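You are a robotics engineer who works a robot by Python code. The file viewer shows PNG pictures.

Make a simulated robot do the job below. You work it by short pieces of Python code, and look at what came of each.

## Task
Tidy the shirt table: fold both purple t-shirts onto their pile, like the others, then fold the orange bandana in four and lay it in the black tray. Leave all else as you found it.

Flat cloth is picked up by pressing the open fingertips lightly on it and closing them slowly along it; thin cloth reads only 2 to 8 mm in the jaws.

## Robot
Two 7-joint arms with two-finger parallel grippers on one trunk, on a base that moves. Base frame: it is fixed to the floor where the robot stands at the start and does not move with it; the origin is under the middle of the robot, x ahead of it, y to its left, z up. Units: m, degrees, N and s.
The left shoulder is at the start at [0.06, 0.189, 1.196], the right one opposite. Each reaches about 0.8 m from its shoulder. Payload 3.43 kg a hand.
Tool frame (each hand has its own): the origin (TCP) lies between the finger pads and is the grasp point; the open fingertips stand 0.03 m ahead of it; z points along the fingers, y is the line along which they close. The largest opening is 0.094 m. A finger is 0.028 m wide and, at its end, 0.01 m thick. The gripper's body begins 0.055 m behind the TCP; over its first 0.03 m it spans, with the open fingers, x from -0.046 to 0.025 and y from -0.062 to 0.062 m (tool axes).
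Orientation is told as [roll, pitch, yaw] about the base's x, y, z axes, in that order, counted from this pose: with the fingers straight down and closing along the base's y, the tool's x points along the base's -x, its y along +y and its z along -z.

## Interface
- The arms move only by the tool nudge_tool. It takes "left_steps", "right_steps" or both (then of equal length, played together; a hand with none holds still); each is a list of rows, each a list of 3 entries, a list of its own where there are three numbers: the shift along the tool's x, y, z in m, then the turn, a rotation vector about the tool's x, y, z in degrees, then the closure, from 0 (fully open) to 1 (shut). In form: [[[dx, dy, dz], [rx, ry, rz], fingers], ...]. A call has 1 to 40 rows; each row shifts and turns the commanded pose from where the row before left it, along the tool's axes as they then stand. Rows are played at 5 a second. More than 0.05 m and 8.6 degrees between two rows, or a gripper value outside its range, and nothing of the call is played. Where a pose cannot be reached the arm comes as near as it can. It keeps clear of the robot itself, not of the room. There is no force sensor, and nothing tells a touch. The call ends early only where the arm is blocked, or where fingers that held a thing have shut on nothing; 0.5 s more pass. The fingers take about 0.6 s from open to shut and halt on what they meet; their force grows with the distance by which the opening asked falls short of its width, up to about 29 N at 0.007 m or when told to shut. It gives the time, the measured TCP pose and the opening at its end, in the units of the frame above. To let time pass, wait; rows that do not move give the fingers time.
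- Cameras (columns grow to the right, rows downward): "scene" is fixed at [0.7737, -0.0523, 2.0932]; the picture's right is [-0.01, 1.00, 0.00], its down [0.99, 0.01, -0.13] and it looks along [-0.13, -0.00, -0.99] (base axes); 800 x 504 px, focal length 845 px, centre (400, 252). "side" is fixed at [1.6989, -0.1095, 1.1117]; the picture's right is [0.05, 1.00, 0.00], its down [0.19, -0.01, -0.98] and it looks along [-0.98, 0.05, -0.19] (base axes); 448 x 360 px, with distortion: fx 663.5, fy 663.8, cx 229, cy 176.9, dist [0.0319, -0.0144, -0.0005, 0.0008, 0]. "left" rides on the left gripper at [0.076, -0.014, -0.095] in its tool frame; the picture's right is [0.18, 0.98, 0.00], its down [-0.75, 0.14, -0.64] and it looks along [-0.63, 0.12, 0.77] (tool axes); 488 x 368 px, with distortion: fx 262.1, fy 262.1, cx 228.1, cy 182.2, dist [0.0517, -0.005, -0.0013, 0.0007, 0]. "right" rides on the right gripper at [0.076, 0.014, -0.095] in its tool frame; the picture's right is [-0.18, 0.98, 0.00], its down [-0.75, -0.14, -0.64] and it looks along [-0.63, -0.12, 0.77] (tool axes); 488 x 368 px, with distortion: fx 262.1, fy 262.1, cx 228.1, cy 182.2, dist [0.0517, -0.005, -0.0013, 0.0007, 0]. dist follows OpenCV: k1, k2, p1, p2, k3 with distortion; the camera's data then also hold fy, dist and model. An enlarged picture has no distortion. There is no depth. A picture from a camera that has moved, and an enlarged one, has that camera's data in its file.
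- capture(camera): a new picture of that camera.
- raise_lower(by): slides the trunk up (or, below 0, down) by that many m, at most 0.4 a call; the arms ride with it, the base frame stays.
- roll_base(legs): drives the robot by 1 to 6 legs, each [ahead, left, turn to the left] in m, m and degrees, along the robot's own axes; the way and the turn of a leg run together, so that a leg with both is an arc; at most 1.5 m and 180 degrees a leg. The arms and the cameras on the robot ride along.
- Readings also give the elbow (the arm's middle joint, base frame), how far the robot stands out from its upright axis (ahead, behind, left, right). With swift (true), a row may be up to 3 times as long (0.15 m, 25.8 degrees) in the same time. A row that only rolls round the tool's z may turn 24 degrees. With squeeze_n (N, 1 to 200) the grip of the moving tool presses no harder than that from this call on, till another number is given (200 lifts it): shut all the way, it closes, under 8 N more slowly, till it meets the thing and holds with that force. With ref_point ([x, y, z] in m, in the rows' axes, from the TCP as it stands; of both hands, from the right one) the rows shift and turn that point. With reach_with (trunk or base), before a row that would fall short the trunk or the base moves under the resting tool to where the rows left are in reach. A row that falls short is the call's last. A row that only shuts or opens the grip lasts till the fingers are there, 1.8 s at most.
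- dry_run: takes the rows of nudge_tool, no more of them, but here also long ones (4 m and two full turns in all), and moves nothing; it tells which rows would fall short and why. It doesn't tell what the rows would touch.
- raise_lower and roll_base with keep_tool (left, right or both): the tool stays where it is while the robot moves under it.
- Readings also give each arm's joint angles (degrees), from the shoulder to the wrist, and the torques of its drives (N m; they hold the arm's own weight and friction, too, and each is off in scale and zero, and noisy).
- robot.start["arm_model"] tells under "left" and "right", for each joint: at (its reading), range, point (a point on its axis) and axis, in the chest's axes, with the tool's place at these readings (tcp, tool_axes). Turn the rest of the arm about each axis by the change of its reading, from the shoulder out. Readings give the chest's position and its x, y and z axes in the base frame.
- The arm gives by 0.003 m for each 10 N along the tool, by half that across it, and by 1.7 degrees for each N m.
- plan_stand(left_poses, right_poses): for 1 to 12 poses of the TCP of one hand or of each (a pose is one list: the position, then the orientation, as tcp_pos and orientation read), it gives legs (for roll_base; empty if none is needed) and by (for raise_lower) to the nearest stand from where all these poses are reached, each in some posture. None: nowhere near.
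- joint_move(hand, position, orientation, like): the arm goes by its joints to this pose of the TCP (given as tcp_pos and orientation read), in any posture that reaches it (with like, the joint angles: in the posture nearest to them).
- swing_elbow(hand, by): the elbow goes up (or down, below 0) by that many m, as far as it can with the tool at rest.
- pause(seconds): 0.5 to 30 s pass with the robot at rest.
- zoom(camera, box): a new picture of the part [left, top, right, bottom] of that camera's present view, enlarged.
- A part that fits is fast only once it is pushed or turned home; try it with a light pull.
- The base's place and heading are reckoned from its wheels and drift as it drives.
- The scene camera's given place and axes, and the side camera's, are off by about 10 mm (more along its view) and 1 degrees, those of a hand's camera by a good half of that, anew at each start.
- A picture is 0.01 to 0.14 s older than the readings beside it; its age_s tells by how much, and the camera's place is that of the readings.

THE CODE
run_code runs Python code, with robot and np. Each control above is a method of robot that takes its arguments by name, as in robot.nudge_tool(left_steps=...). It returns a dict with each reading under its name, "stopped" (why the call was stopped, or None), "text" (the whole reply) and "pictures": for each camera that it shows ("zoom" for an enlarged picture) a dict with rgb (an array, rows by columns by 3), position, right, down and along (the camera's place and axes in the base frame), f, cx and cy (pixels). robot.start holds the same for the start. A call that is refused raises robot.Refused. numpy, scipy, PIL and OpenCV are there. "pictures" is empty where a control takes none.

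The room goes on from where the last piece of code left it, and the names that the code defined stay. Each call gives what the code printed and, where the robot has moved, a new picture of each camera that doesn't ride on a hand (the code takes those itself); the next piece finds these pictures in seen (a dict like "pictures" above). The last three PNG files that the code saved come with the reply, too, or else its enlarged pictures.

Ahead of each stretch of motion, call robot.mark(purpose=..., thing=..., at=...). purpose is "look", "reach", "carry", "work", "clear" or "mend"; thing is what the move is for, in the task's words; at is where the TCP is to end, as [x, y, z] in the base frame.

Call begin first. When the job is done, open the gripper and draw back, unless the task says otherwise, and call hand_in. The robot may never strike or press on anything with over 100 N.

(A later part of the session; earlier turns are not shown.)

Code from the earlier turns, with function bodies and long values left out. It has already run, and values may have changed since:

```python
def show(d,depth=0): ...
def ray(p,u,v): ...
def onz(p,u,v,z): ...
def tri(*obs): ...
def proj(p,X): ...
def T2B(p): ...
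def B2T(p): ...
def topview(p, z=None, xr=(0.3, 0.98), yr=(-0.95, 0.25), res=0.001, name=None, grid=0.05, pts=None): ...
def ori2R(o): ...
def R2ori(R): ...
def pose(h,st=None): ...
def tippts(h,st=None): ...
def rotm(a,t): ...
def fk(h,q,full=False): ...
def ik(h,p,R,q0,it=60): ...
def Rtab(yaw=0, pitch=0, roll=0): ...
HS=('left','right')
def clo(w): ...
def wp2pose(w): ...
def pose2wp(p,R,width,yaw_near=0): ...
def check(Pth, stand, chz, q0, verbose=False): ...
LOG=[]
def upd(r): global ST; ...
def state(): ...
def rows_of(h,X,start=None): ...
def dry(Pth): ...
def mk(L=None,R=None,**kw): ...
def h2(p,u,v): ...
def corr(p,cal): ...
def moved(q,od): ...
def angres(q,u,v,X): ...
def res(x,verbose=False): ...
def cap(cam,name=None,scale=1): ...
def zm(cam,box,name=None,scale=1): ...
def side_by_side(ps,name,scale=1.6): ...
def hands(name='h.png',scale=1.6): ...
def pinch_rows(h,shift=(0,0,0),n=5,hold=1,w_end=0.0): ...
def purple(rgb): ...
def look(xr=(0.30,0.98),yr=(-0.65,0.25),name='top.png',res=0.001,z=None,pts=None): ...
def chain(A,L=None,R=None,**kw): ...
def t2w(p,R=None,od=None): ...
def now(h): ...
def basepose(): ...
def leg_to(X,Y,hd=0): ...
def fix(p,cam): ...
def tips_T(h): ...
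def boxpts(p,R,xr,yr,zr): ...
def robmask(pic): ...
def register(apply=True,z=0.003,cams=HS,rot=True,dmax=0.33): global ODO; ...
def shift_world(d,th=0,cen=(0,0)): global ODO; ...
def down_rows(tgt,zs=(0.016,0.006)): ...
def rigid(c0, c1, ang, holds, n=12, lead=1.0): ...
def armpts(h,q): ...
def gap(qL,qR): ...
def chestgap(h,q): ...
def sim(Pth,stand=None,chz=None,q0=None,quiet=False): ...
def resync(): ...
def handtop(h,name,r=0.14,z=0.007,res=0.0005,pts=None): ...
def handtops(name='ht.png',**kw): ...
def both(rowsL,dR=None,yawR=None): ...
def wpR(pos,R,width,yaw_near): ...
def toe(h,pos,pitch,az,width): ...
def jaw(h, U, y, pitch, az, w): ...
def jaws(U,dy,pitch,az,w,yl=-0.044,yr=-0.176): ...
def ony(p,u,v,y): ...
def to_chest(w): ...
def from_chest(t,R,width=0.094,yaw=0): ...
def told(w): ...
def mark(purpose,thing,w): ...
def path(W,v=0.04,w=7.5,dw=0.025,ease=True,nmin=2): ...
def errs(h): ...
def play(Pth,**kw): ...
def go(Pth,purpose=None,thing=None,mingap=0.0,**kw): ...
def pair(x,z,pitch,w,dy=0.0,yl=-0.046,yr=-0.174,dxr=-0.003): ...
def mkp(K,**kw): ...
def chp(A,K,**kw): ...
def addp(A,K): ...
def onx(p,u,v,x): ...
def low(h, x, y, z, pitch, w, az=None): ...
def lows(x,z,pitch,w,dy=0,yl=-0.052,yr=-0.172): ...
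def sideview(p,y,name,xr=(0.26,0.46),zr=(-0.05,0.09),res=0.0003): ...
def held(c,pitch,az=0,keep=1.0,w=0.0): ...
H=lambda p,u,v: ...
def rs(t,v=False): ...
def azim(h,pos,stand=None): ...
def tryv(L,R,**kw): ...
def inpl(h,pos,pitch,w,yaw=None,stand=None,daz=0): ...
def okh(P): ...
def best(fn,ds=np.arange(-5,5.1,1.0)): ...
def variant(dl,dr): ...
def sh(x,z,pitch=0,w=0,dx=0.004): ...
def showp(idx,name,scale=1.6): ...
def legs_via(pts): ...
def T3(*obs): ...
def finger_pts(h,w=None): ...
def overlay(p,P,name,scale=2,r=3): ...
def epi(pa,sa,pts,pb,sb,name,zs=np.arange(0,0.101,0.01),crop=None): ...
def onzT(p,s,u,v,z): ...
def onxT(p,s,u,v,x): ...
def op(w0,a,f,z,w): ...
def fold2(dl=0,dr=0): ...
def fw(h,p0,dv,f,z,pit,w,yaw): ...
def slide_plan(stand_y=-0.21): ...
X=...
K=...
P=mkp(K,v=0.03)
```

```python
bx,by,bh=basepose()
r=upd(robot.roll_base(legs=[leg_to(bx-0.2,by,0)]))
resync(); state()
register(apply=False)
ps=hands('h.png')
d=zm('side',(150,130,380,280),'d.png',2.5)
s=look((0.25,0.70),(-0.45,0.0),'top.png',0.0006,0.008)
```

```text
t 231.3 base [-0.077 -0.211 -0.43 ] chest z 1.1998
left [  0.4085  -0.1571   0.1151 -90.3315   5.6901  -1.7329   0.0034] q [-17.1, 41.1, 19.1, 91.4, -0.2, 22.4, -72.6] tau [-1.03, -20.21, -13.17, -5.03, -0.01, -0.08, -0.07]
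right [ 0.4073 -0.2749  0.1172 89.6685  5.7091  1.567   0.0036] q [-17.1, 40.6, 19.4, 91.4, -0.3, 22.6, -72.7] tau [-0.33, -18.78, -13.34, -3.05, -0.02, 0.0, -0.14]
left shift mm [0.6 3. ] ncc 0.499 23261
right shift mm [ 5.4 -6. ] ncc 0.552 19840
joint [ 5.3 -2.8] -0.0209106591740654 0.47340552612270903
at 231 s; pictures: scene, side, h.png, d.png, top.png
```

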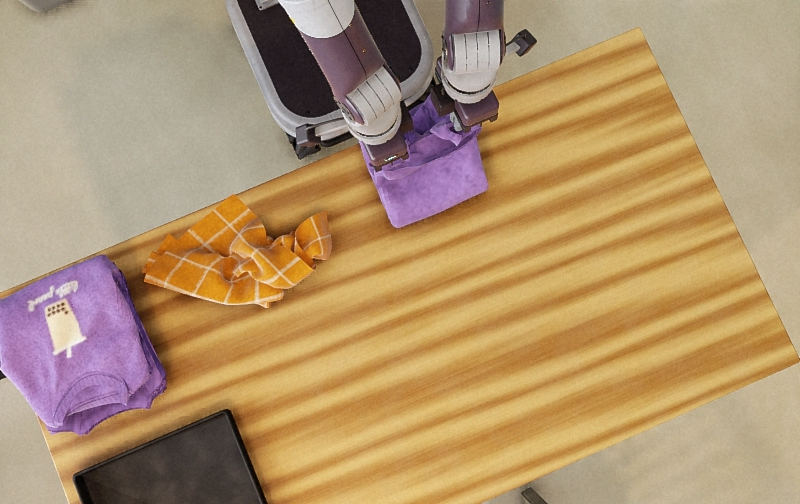

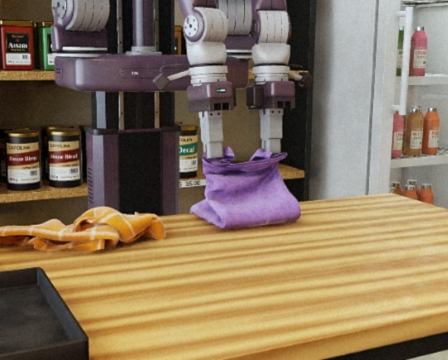

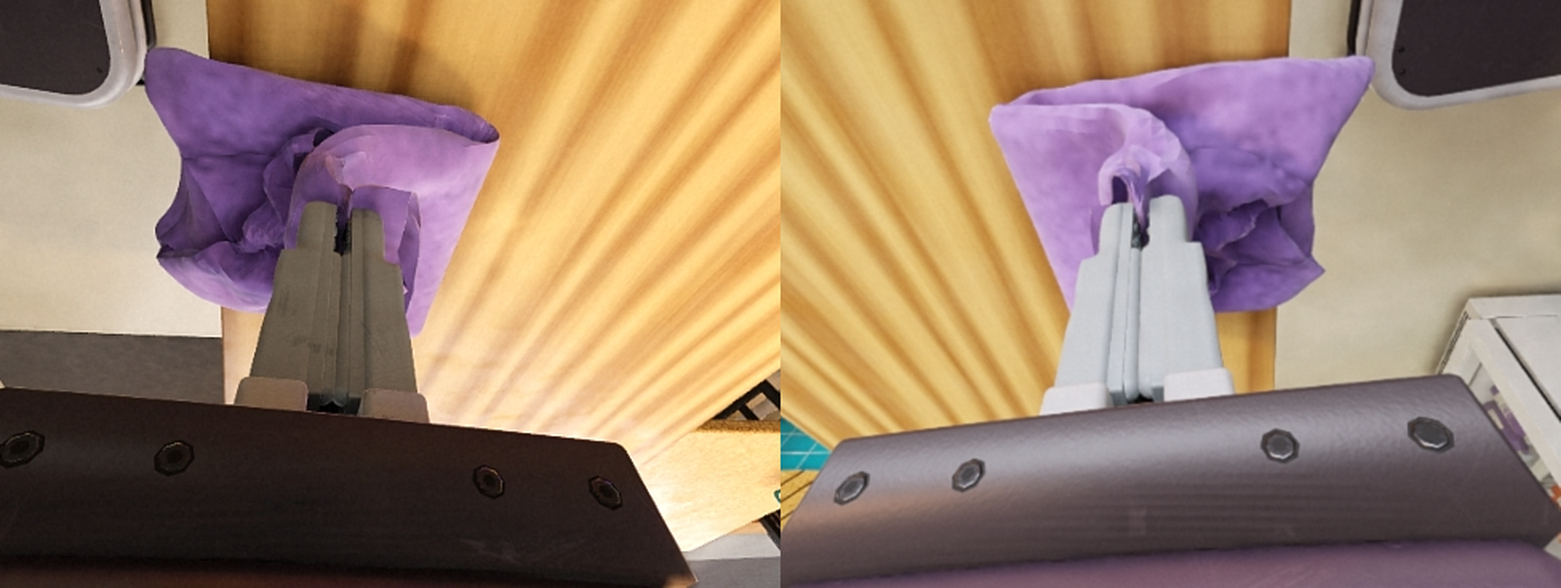

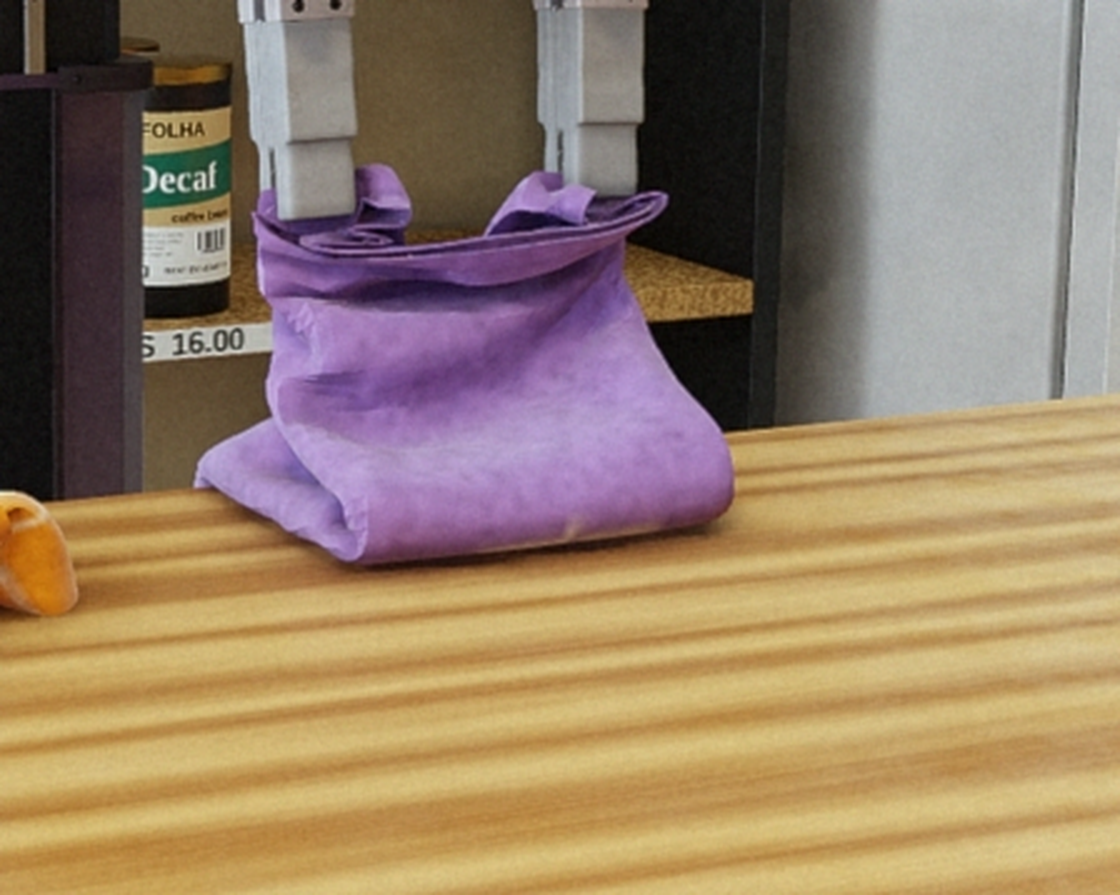

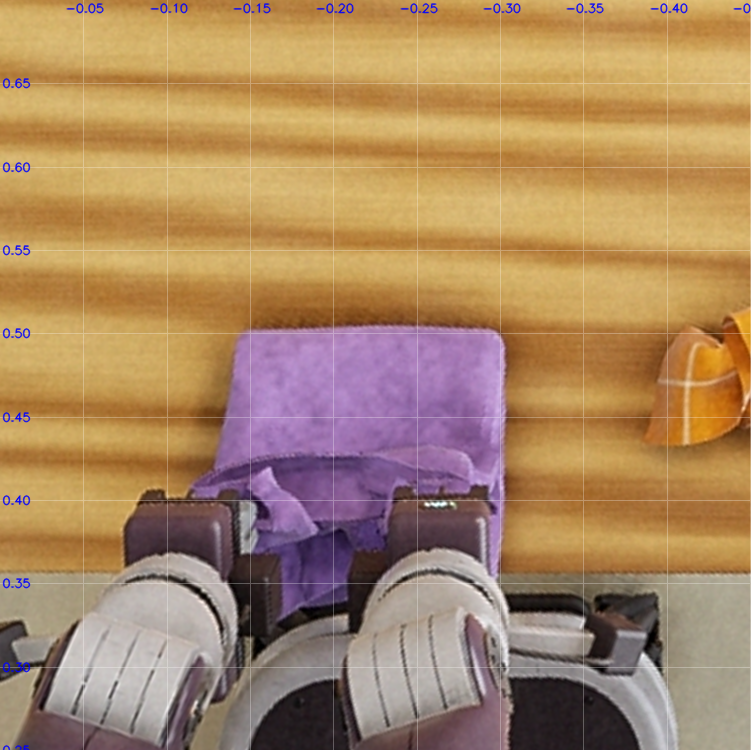

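```python
pl_,pr_=cap('left'),cap('right')
def edge_line(p):
    return None
print('L shoulder',T3((ps[0],1.6,150,58),(ps[1],1.6,543,270)))
print('R shoulder',T3((ps[0],1.6,160,252),(ps[1],1.6,590,62)))
print('L nose',T3((ps[0],1.6,497,137),(ps[1],1.6,290,308)), 'R nose',T3((ps[0],1.6,420,335),(ps[1],1.6,210,118)))
for p,uv in ((ps[0],[(207,20),(209,55),(222,320),(225,395)]),(ps[1],[(511,5),(508,50),(497,320),(494,385)])):
    print([onzT(p,1.6,u,v,0.0)[:2] for u,v in uv])
za=zm('left',(80,15,330,220),'zl.png',2.4); zb=zm('right',(115,15,385,220),'zr.png',2.4)
```

```text
L shoulder (array([ 0.3196, -0.146 , -0.007 ]), array([2., 2.]))
R shoulder (array([ 0.305 , -0.2742, -0.0179]), array([1.3, 1.3]))
L nose (array([ 0.5014, -0.1496,  0.0157]), array([0.9, 0.9])) R nose (array([ 0.4937, -0.2952,  0.0296]), array([1.2, 1.2]))
[array([ 0.3504, -0.1237]), array([ 0.3502, -0.1378]), array([ 0.3482, -0.3213]), array([ 0.3474, -0.4213])]
[array([ 0.346, -0.31 ]), array([ 0.3466, -0.2923]), array([ 0.3492, -0.1045]), array([ 0.3514, -0.0189])]
at 231 s; pictures: zl.png, zr.png
```

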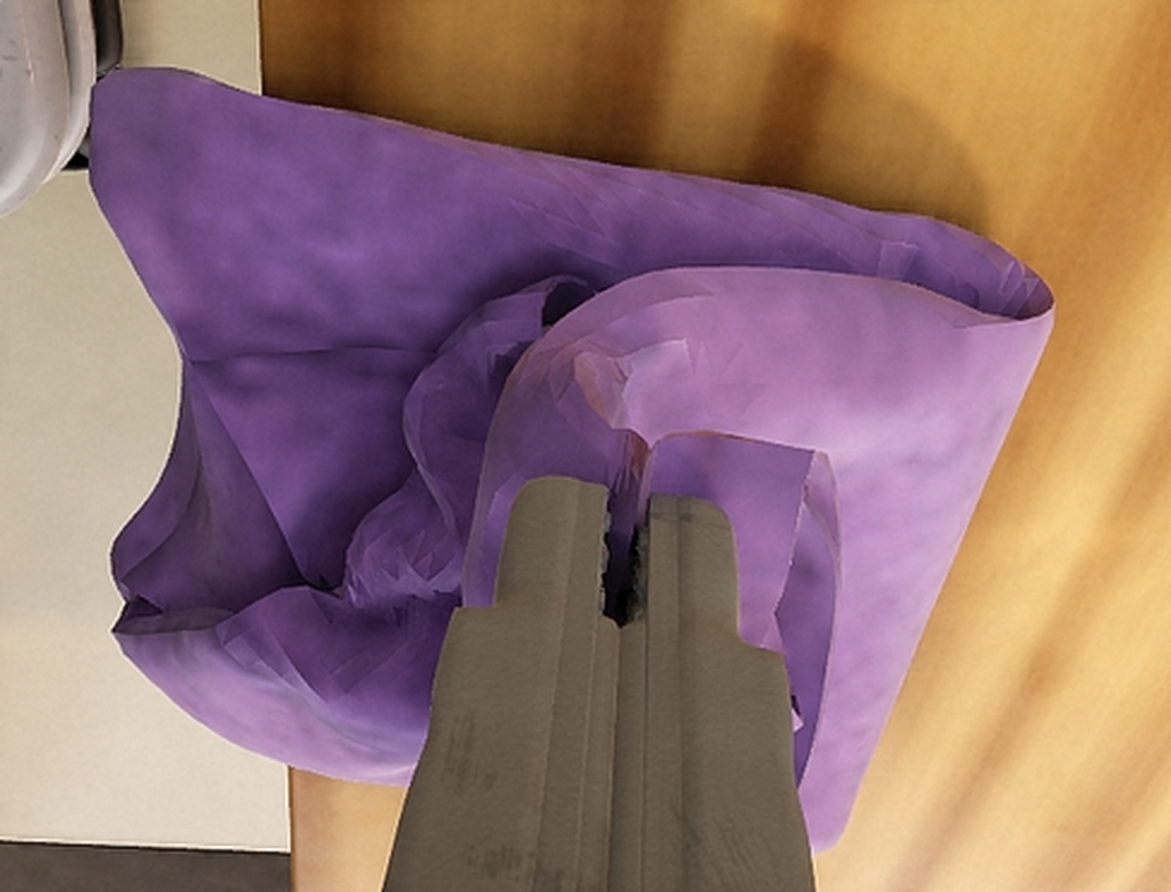

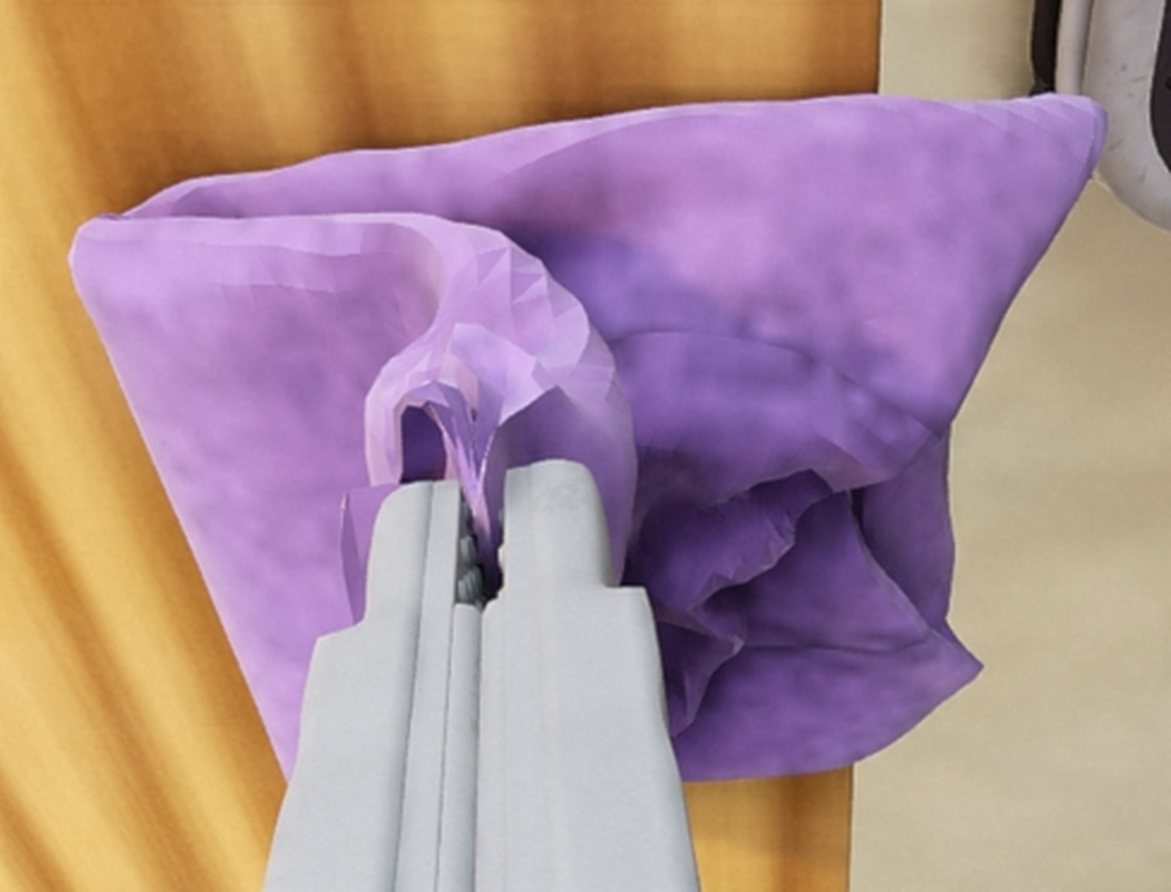

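```python
shift_world((0.006,-0.002)); state()
def lay(dl=0,dr=0):
    K=[(inpl('left',(0.384,-0.159,0.082),9,0,-92,daz=dl),inpl('right',(0.380,-0.277,0.083),9,0,92,daz=dr)),
       (inpl('left',(0.367,-0.159,0.05),16,0,-95,daz=dl),inpl('right',(0.361,-0.277,0.052),16,0,95,daz=dr)),
       (inpl('left',(0.363,-0.159,0.028),24,0,-98,daz=dl),inpl('right',(0.357,-0.277,0.03),24,0,98,daz=dr))]
    return mkp(K,v=0.022,w=4)
P=lay(); o,g,cg=sim(P); print(np.c_[np.round(o['left'][1]),np.round(o['right'][1])].astype(int))
print(best(lay))
```

```text
t 231.3 base [-0.071 -0.213 -0.43 ] chest z 1.1998
left [  0.4145  -0.1591   0.1151 -90.3315   5.6901  -1.7329   0.0034] q [-17.1, 41.1, 19.1, 91.4, -0.2, 22.4, -72.6] tau [-1.03, -20.21, -13.17, -5.03, -0.01, -0.08, -0.07]
right [ 0.4133 -0.2769  0.1172 89.6685  5.7091  1.567   0.0036] q [-17.1, 40.6, 19.4, 91.4, -0.3, 22.6, -72.7] tau [-0.33, -18.78, -13.34, -3.05, -0.02, 0.0, -0.14]
SIM n 8 ik {'left': 0.0002, 'right': 0.0002} arm gap [0.011 0.013 0.016 0.021 0.026 0.031 0.035 0.037] chest gap {'left': 0.163, 'right': 0.159}
[[-17  42  20  92   0  21 -72 -17  41  20  92   0  21 -73]
 [-18  41  22  94   0  15 -73 -18  40  23  95   0  15 -74]
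 [-18  41  25  97   0   9 -73 -18  40  25  97   0   8 -75]
 [-19  41  28  99   0   1 -74 -19  40  28 100   0   0 -76]
 [-19  41  30 100   0  -7 -75 -19  40  31 101   0  -8 -76]
 [-19  42  33 101   0 -15 -76 -19  41  34 102   0 -15 -77]
 [-19  43  35 101   0 -22 -78 -19  42  36 102   0 -22 -79]
 [-19  43  36 101   0 -25 -78 -19  42  37 102   0 -25 -79]]
{'left': [-5.0, -4.0, -3.0, -2.0, -1.0, 0.0, 1.0, 2.0, 3.0, 4.0, 5.0], 'right': [-3.0, -2.0, -1.0, 0.0, 1.0, 2.0, 3.0]}
[0.0, 0.0]
at 231 s; pictures: scene, side
```

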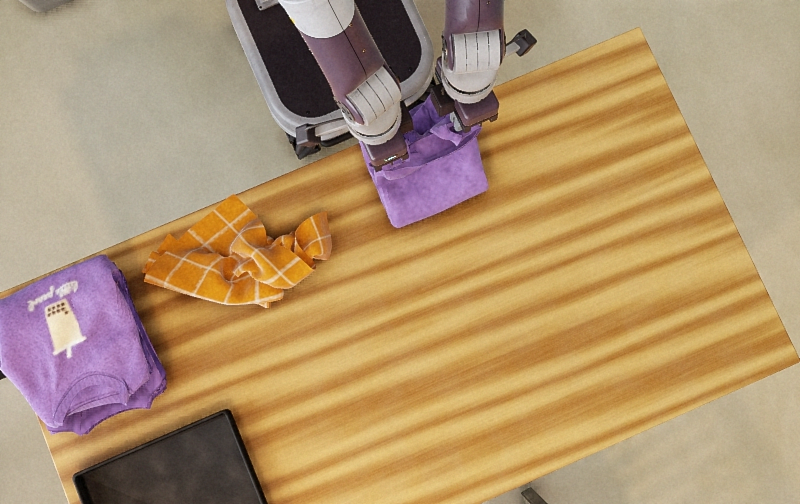

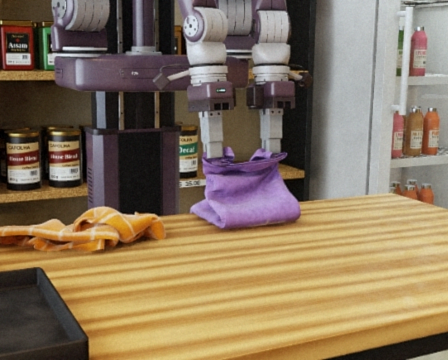

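```python
go(P)
ps=hands('h.png')
d=zm('side',(160,160,330,250),'d.png',2.5)
s=look((0.25,0.60),(-0.40,-0.05),'top.png',0.0005,0.02)
```

```text
SIM n 8 ik {'left': 0.0002, 'right': 0.0002} arm gap [0.011 0.013 0.016 0.021 0.026 0.031 0.035 0.037] chest gap {'left': 0.163, 'right': 0.159}
DRY: every row is in reach
left cmd [  0.363  -0.159   0.028 -99.705  22.509  -8.553   0.   ] err mm [-0.1 -0.2 -0. ] deg 0.2 w 0.0034 q [-20  42  38 101   0 -25 -78] tau [-0.94, -17.56, -10.14, -2.43]
right cmd [ 0.357 -0.277  0.03  99.628 22.664  8.112  0.   ] err mm [0.5 0.  0.2] deg 0.4 w 0.0036 q [-20  41  38 102   0 -26 -79] tau [-0.68, -17.11, -10.42, -1.3]
at 234 s; pictures: scene, side, h.png, d.png, top.png
```

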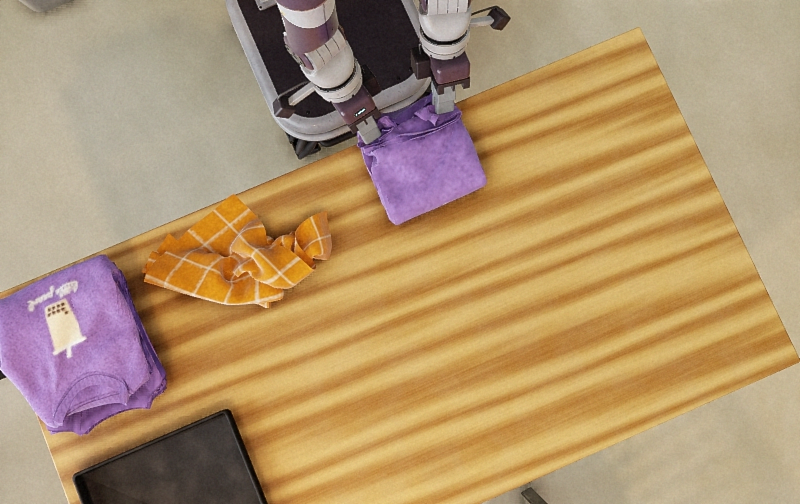

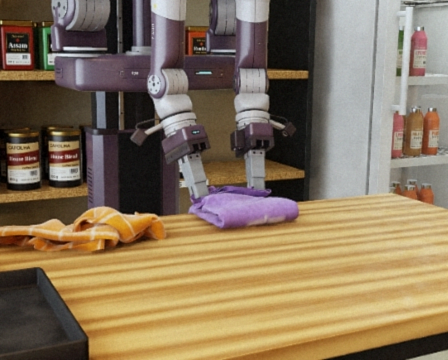

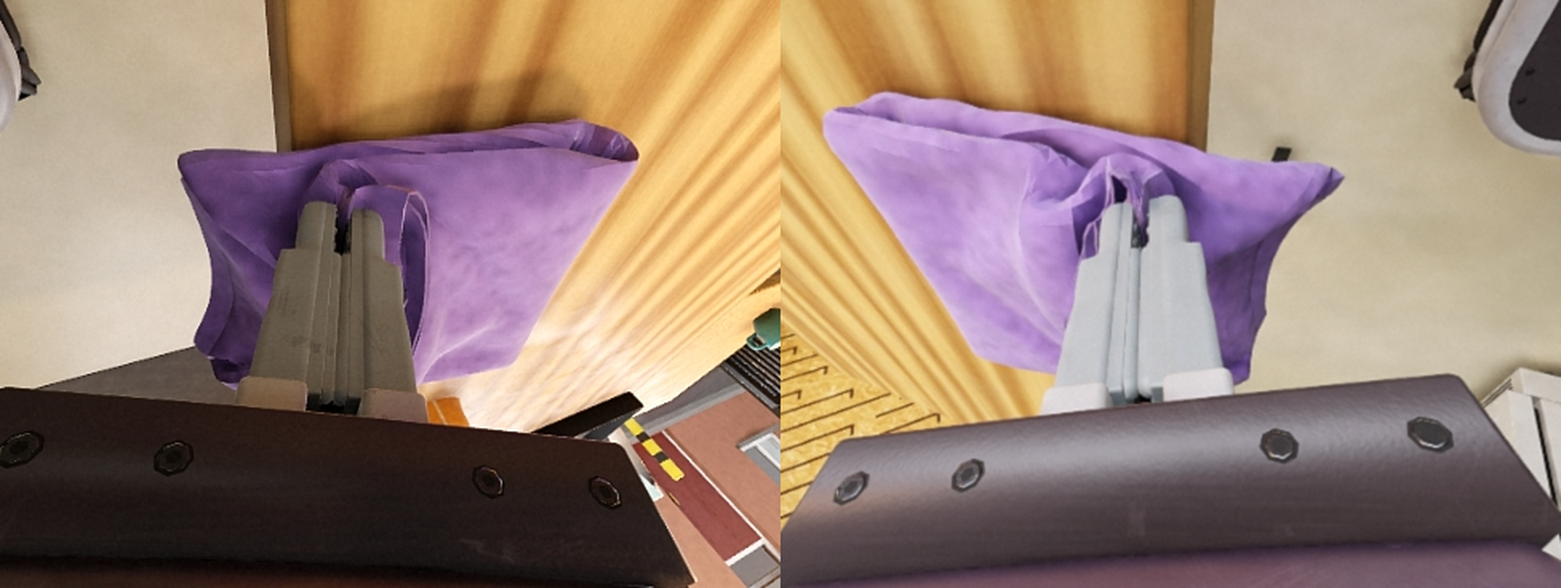

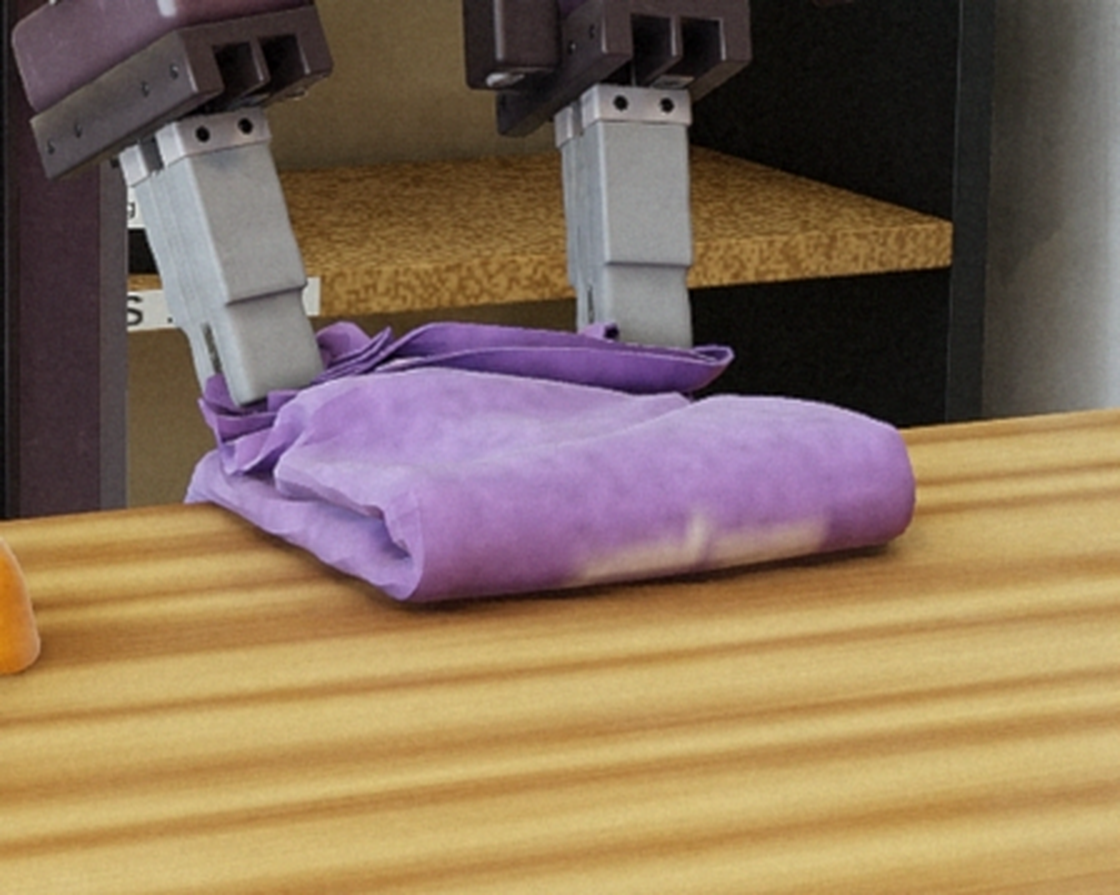

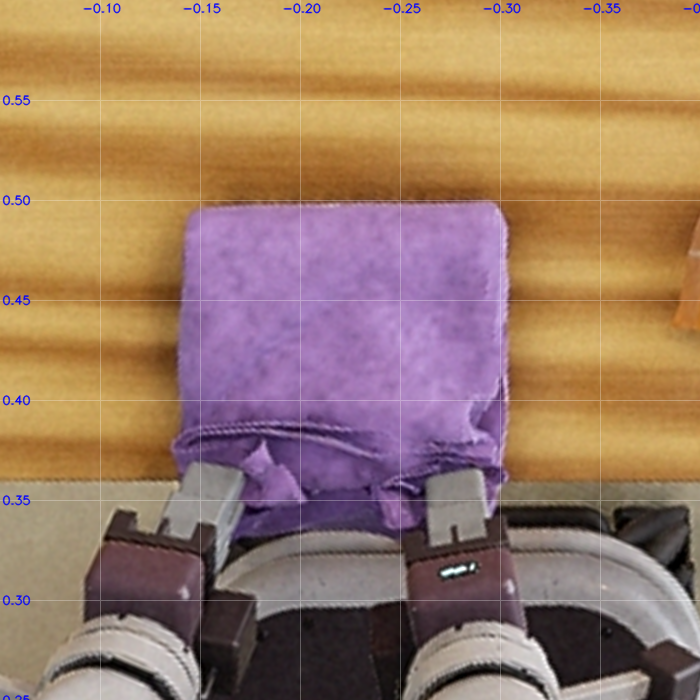

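```python
def ip(xl,xr,z,pit,w,yl=-0.159,yr=-0.277,yw=9,dl=0,dr=0): return inpl('left',(xl,yl,z),pit,w,-90-yw,daz=dl),inpl('right',(xr,yr,z+0.002),pit,w,90+yw,daz=dr)
K1=[ip(0.369,0.363,0.030,25,0,yw=8),ip(0.375,0.369,0.031,26,0,yw=8),ip(0.375,0.369,0.031,26,0,yw=8),
    ip(0.369,0.363,0.029,27,0.014,yw=9),ip(0.359,0.353,0.026,28,0.03,yw=10),ip(0.345,0.339,0.023,30,0.042,yw=12),ip(0.328,0.322,0.02,32,0.052,yw=14),ip(0.311,0.305,0.018,35,0.064,yw=16)]
P={'left':np.array([k[0] for k in K1]),'right':np.array([k[1] for k in K1])}
AL=azim('left',(0.33,-0.16)); AR=azim('right',(0.33,-0.278)); print(AL,AR)
AL,AR=-19,19
def pr2(x,z,pit,w,yl=-0.145,yr=-0.292): return toe('left',[x,yl,z],pit,AL,w),toe('right',[x-0.004,yr,z],pit,AR,w)
P=chp(P,[pr2(0.293,0.012,46,0.085),pr2(0.288,-0.002,62,0.094,-0.14,-0.297),pr2(0.289,-0.008,72,0.094,-0.14,-0.297)],v=0.025,w=7)
o,g,cg=sim(P); print(np.c_[np.round(o['left'][1]),np.round(o['right'][1])].astype(int)[6:]); dry(P)
print([round(chestgap('left',q),3) for q in o['left'][1]],[round(chestgap('right',q),3) for q in o['right'][1]])
print(LOG[30]['left_joint angles'],LOG[30]['right_joint angles'],chestgap('left',np.array(LOG[30]['left_joint angles'])),chestgap('right',np.array(LOG[30]['right_joint angles'])), chestgap('right',np.array(LOG[27]['right_joint angles'])))
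```

```text
-21.643420779572022 19.874200419007785
SIM n 15 ik {'left': 0.0002, 'right': 0.0002} arm gap [0.038 0.039 0.039 0.041 0.043 0.047 0.052 0.059 0.057 0.056 0.059 0.066
 0.072 0.077 0.081] chest gap {'left': 0.031, 'right': 0.031}
[[ -21   42   46  105    0  -45  -82  -21   42   47  106    0  -46  -83]
 [ -22   43   49  106    0  -53  -83  -22   42   50  107    0  -54  -85]
 [ -23   44   52  105    2  -60  -85  -22   43   53  106    1  -61  -86]
 [ -24   47   57  103    4  -71  -87  -22   47   58  104    1  -72  -88]
 [ -24   52   61   99    5  -82  -87  -21   52   62   99    1  -83  -89]
 [ -24   57   64   93    5  -91  -87  -21   58   65   93    1  -92  -89]
 [ -25   64   66   86    6  -98  -86  -21   64   67   86    1  -99  -89]
 [ -25   70   67   79    6 -105  -86  -21   70   68   78    1 -106  -89]
 [ -25   73   67   75    7 -107  -86  -21   73   68   75    1 -108  -89]]
DRY: every row is in reach
[np.float64(0.164), np.float64(0.165), np.float64(0.165), np.float64(0.159), np.float64(0.149), np.float64(0.134), np.float64(0.115), np.float64(0.089), np.float64(0.072), np.float64(0.048), np.float64(0.036), np.float64(0.033), np.float64(0.031), np.float64(0.032), np.float64(0.034)] [np.float64(0.16), np.float64(0.162), np.float64(0.162), np.float64(0.155), np.float64(0.145), np.float64(0.13), np.float64(0.109), np.float64(0.083), np.float64(0.067), np.float64(0.045), np.float64(0.035), np.float64(0.033), np.float64(0.031), np.float64(0.033), np.float64(0.036)]
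[-16.9, 60.1, 86.1, 62.4, -1.4, -100.5, -90.6] [-21.5, 55.2, 96.2, 51.9, 2.9, -95.6, -88.9] 0.022621191779610347 0.011792746061322627 0.028877498527961253
at 234 s; pictures: scene, side
```

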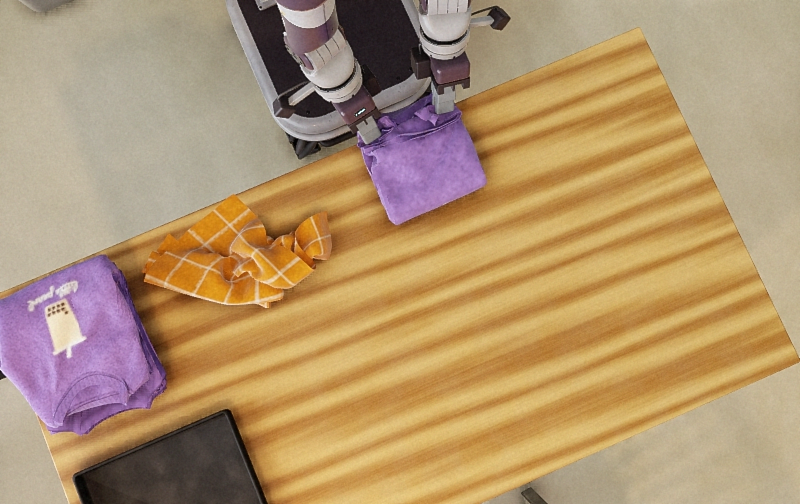

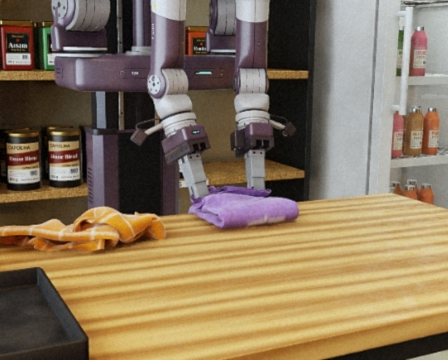

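```python
mark('clear','purple t-shirt: let go of the hem',P['left'][7])
play({h:P[h][:8] for h in HS})
mark('reach','folded purple t-shirt, at the overhanging shoulders',P['left'][-1])
play({h:P[h][8:] for h in HS})
ps=hands('h.png')
d=zm('side',(160,160,330,250),'d.png',2.5)
s=look((0.25,0.60),(-0.40,-0.05),'top.png',0.0005,0.02)
```

```text
left cmd [   0.311   -0.159    0.018 -110.343   31.963  -15.085    0.064] err mm [-0.3  0.1  0.7] deg 0.2 w 0.0644 q [-22  42  50 106   0 -54 -83] tau [-1.52, -15.16, -8.72, -0.72]
right cmd [  0.305  -0.277   0.02  110.175  32.266  14.363   0.064] err mm [-0.1  0.4  0.1] deg 0.2 w 0.0637 q [-22  42  51 107   0 -55 -84] tau [-0.66, -14.1, -7.83, -0.26]
left cmd [   0.289   -0.14    -0.008 -138.094   64.059  -45.057    0.094] err mm [ 0.3 -0.   0.4] deg 0.3 w 0.0923 q [ -25   73   68   75    6 -108  -86] tau [-1.24, -13.96, -3.15, 1.45]
right cmd [  0.285  -0.297  -0.008 138.094  64.059  45.057   0.094] err mm [ 0.   0.8 -0.4] deg 0.3 w 0.0927 q [ -22   73   69   75    2 -108  -89] tau [-0.2, -12.35, -2.42, 0.55]
at 238 s; pictures: scene, side, h.png, d.png, top.png
```

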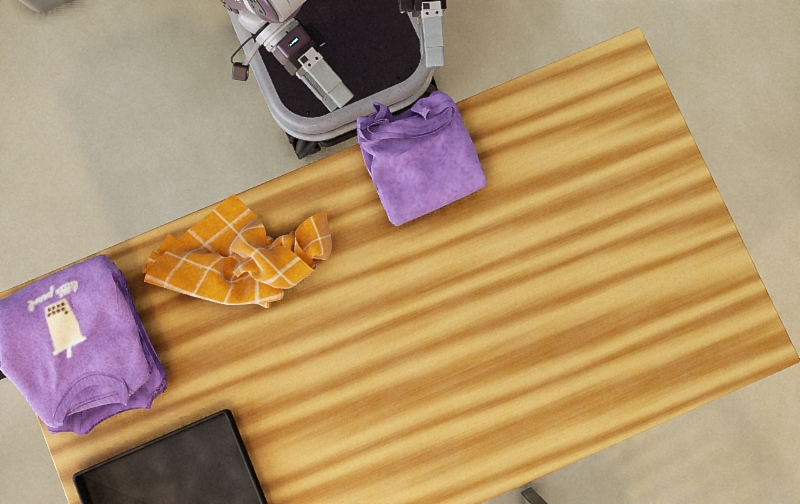

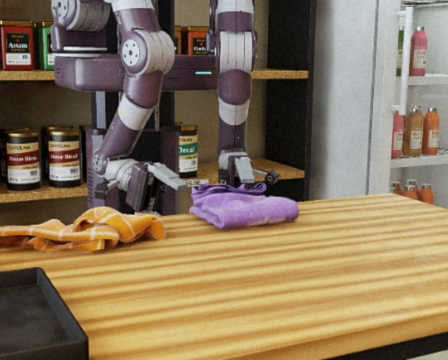

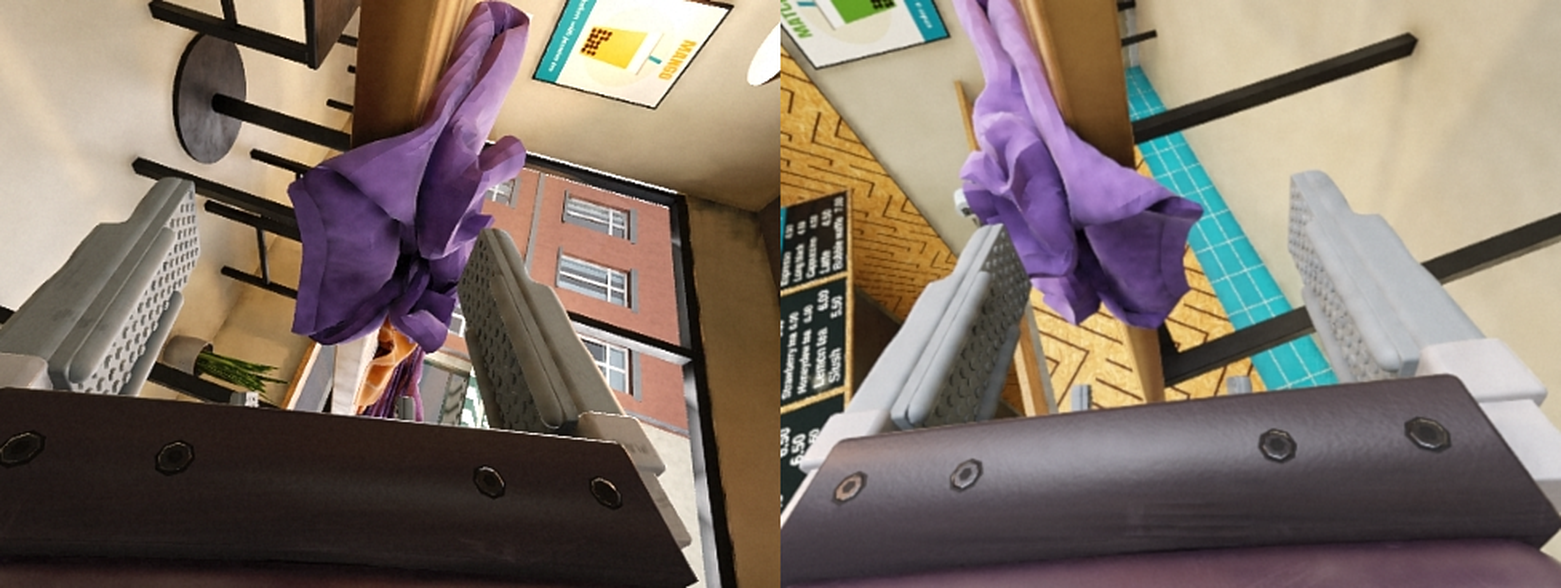

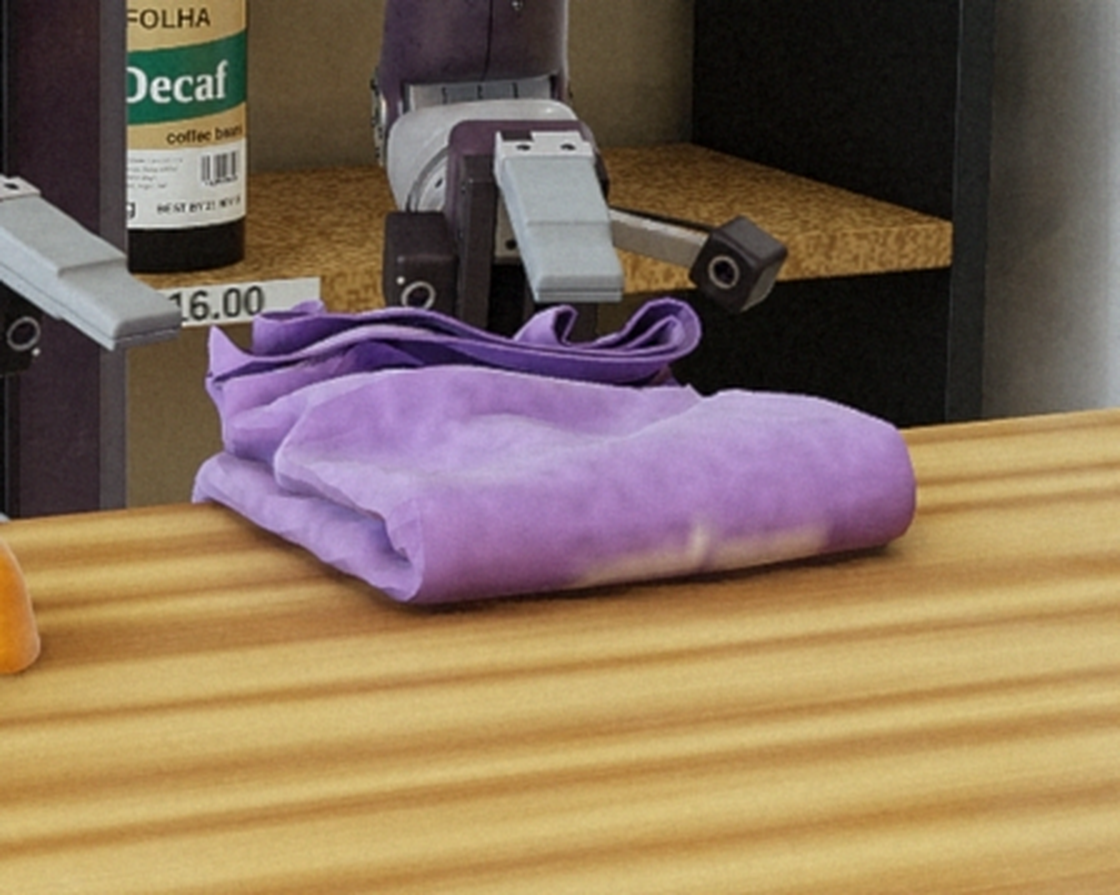

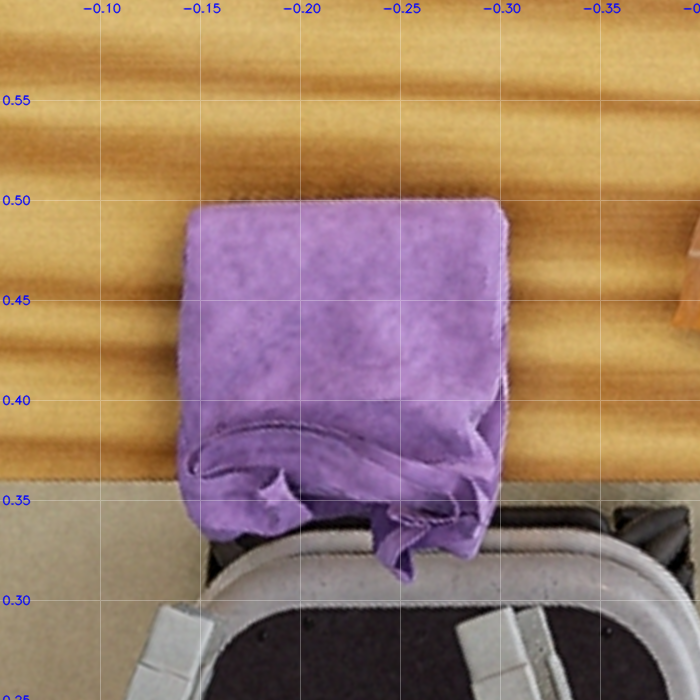

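```python
sz=zm('scene',(350,80,475,160),'s2.png',1.8)
d=zm('side',(185,172,275,215),'d.png',3)
```

```text
at 238 s; pictures: s2.png, d.png
```

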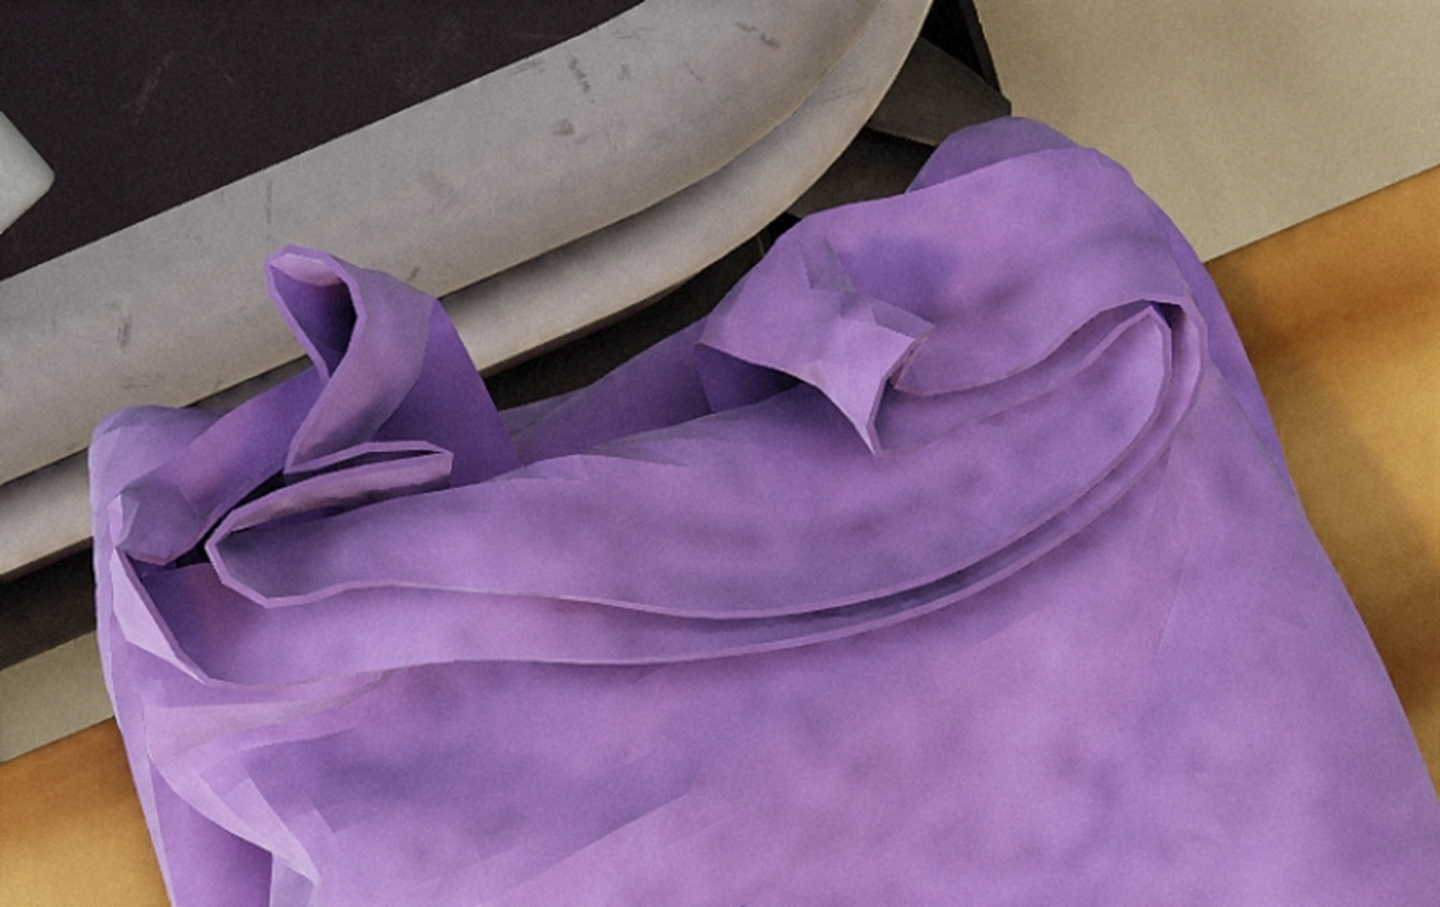

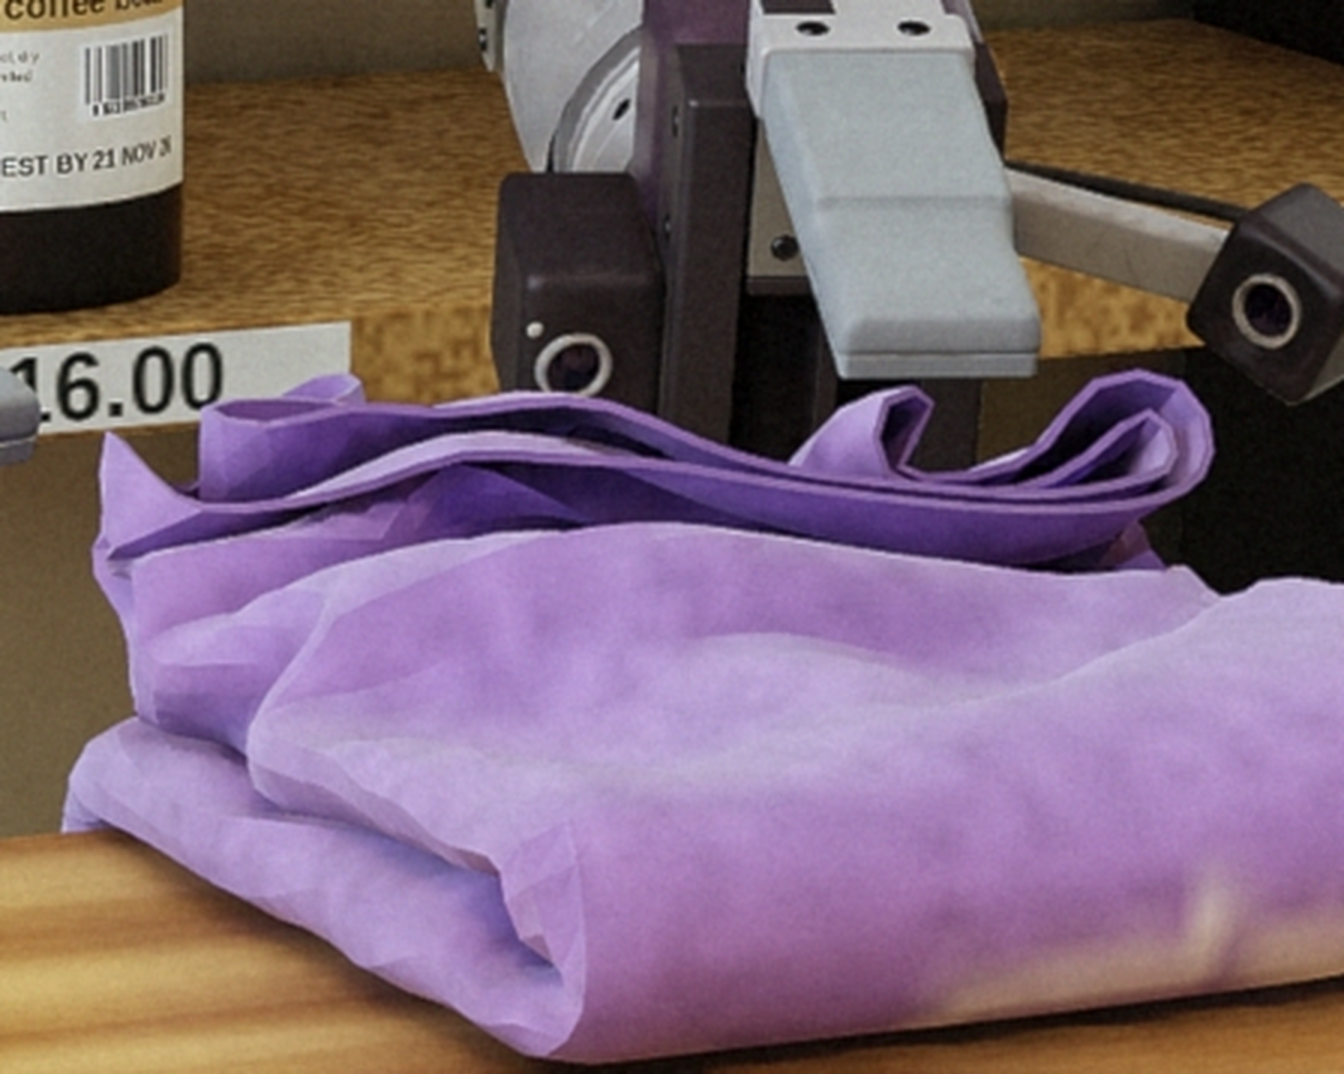

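```python
import inspect
print(state())
print(basepose())
p=cap('scene','a.png',1.6)
p2=cap('side','b.png',2.5)
hands('c.png')
```

```text
t 238.0 base [-0.071 -0.213 -0.43 ] chest z 1.1999
left [   0.2893   -0.14     -0.0076 -138.3429   64.1247  -45.5356    0.0923] q [-25.0, 72.7, 68.3, 74.7, 6.3, -107.7, -85.9] tau [-1.24, -13.96, -3.15, 1.45, 0.03, -1.45, -0.04]
right [  0.285   -0.2962  -0.0084 138.3212  63.7772  45.3233   0.0927] q [-21.8, 72.8, 68.9, 74.6, 2.0, -108.1, -88.7] tau [-0.2, -12.35, -2.42, 0.55, -0.06, -0.79, -0.15]
None
(np.float64(-0.0709268386021792), np.float64(-0.2130465254948746), np.float64(-0.4299798021038619))
at 238 s; pictures: a.png, b.png, c.png
```

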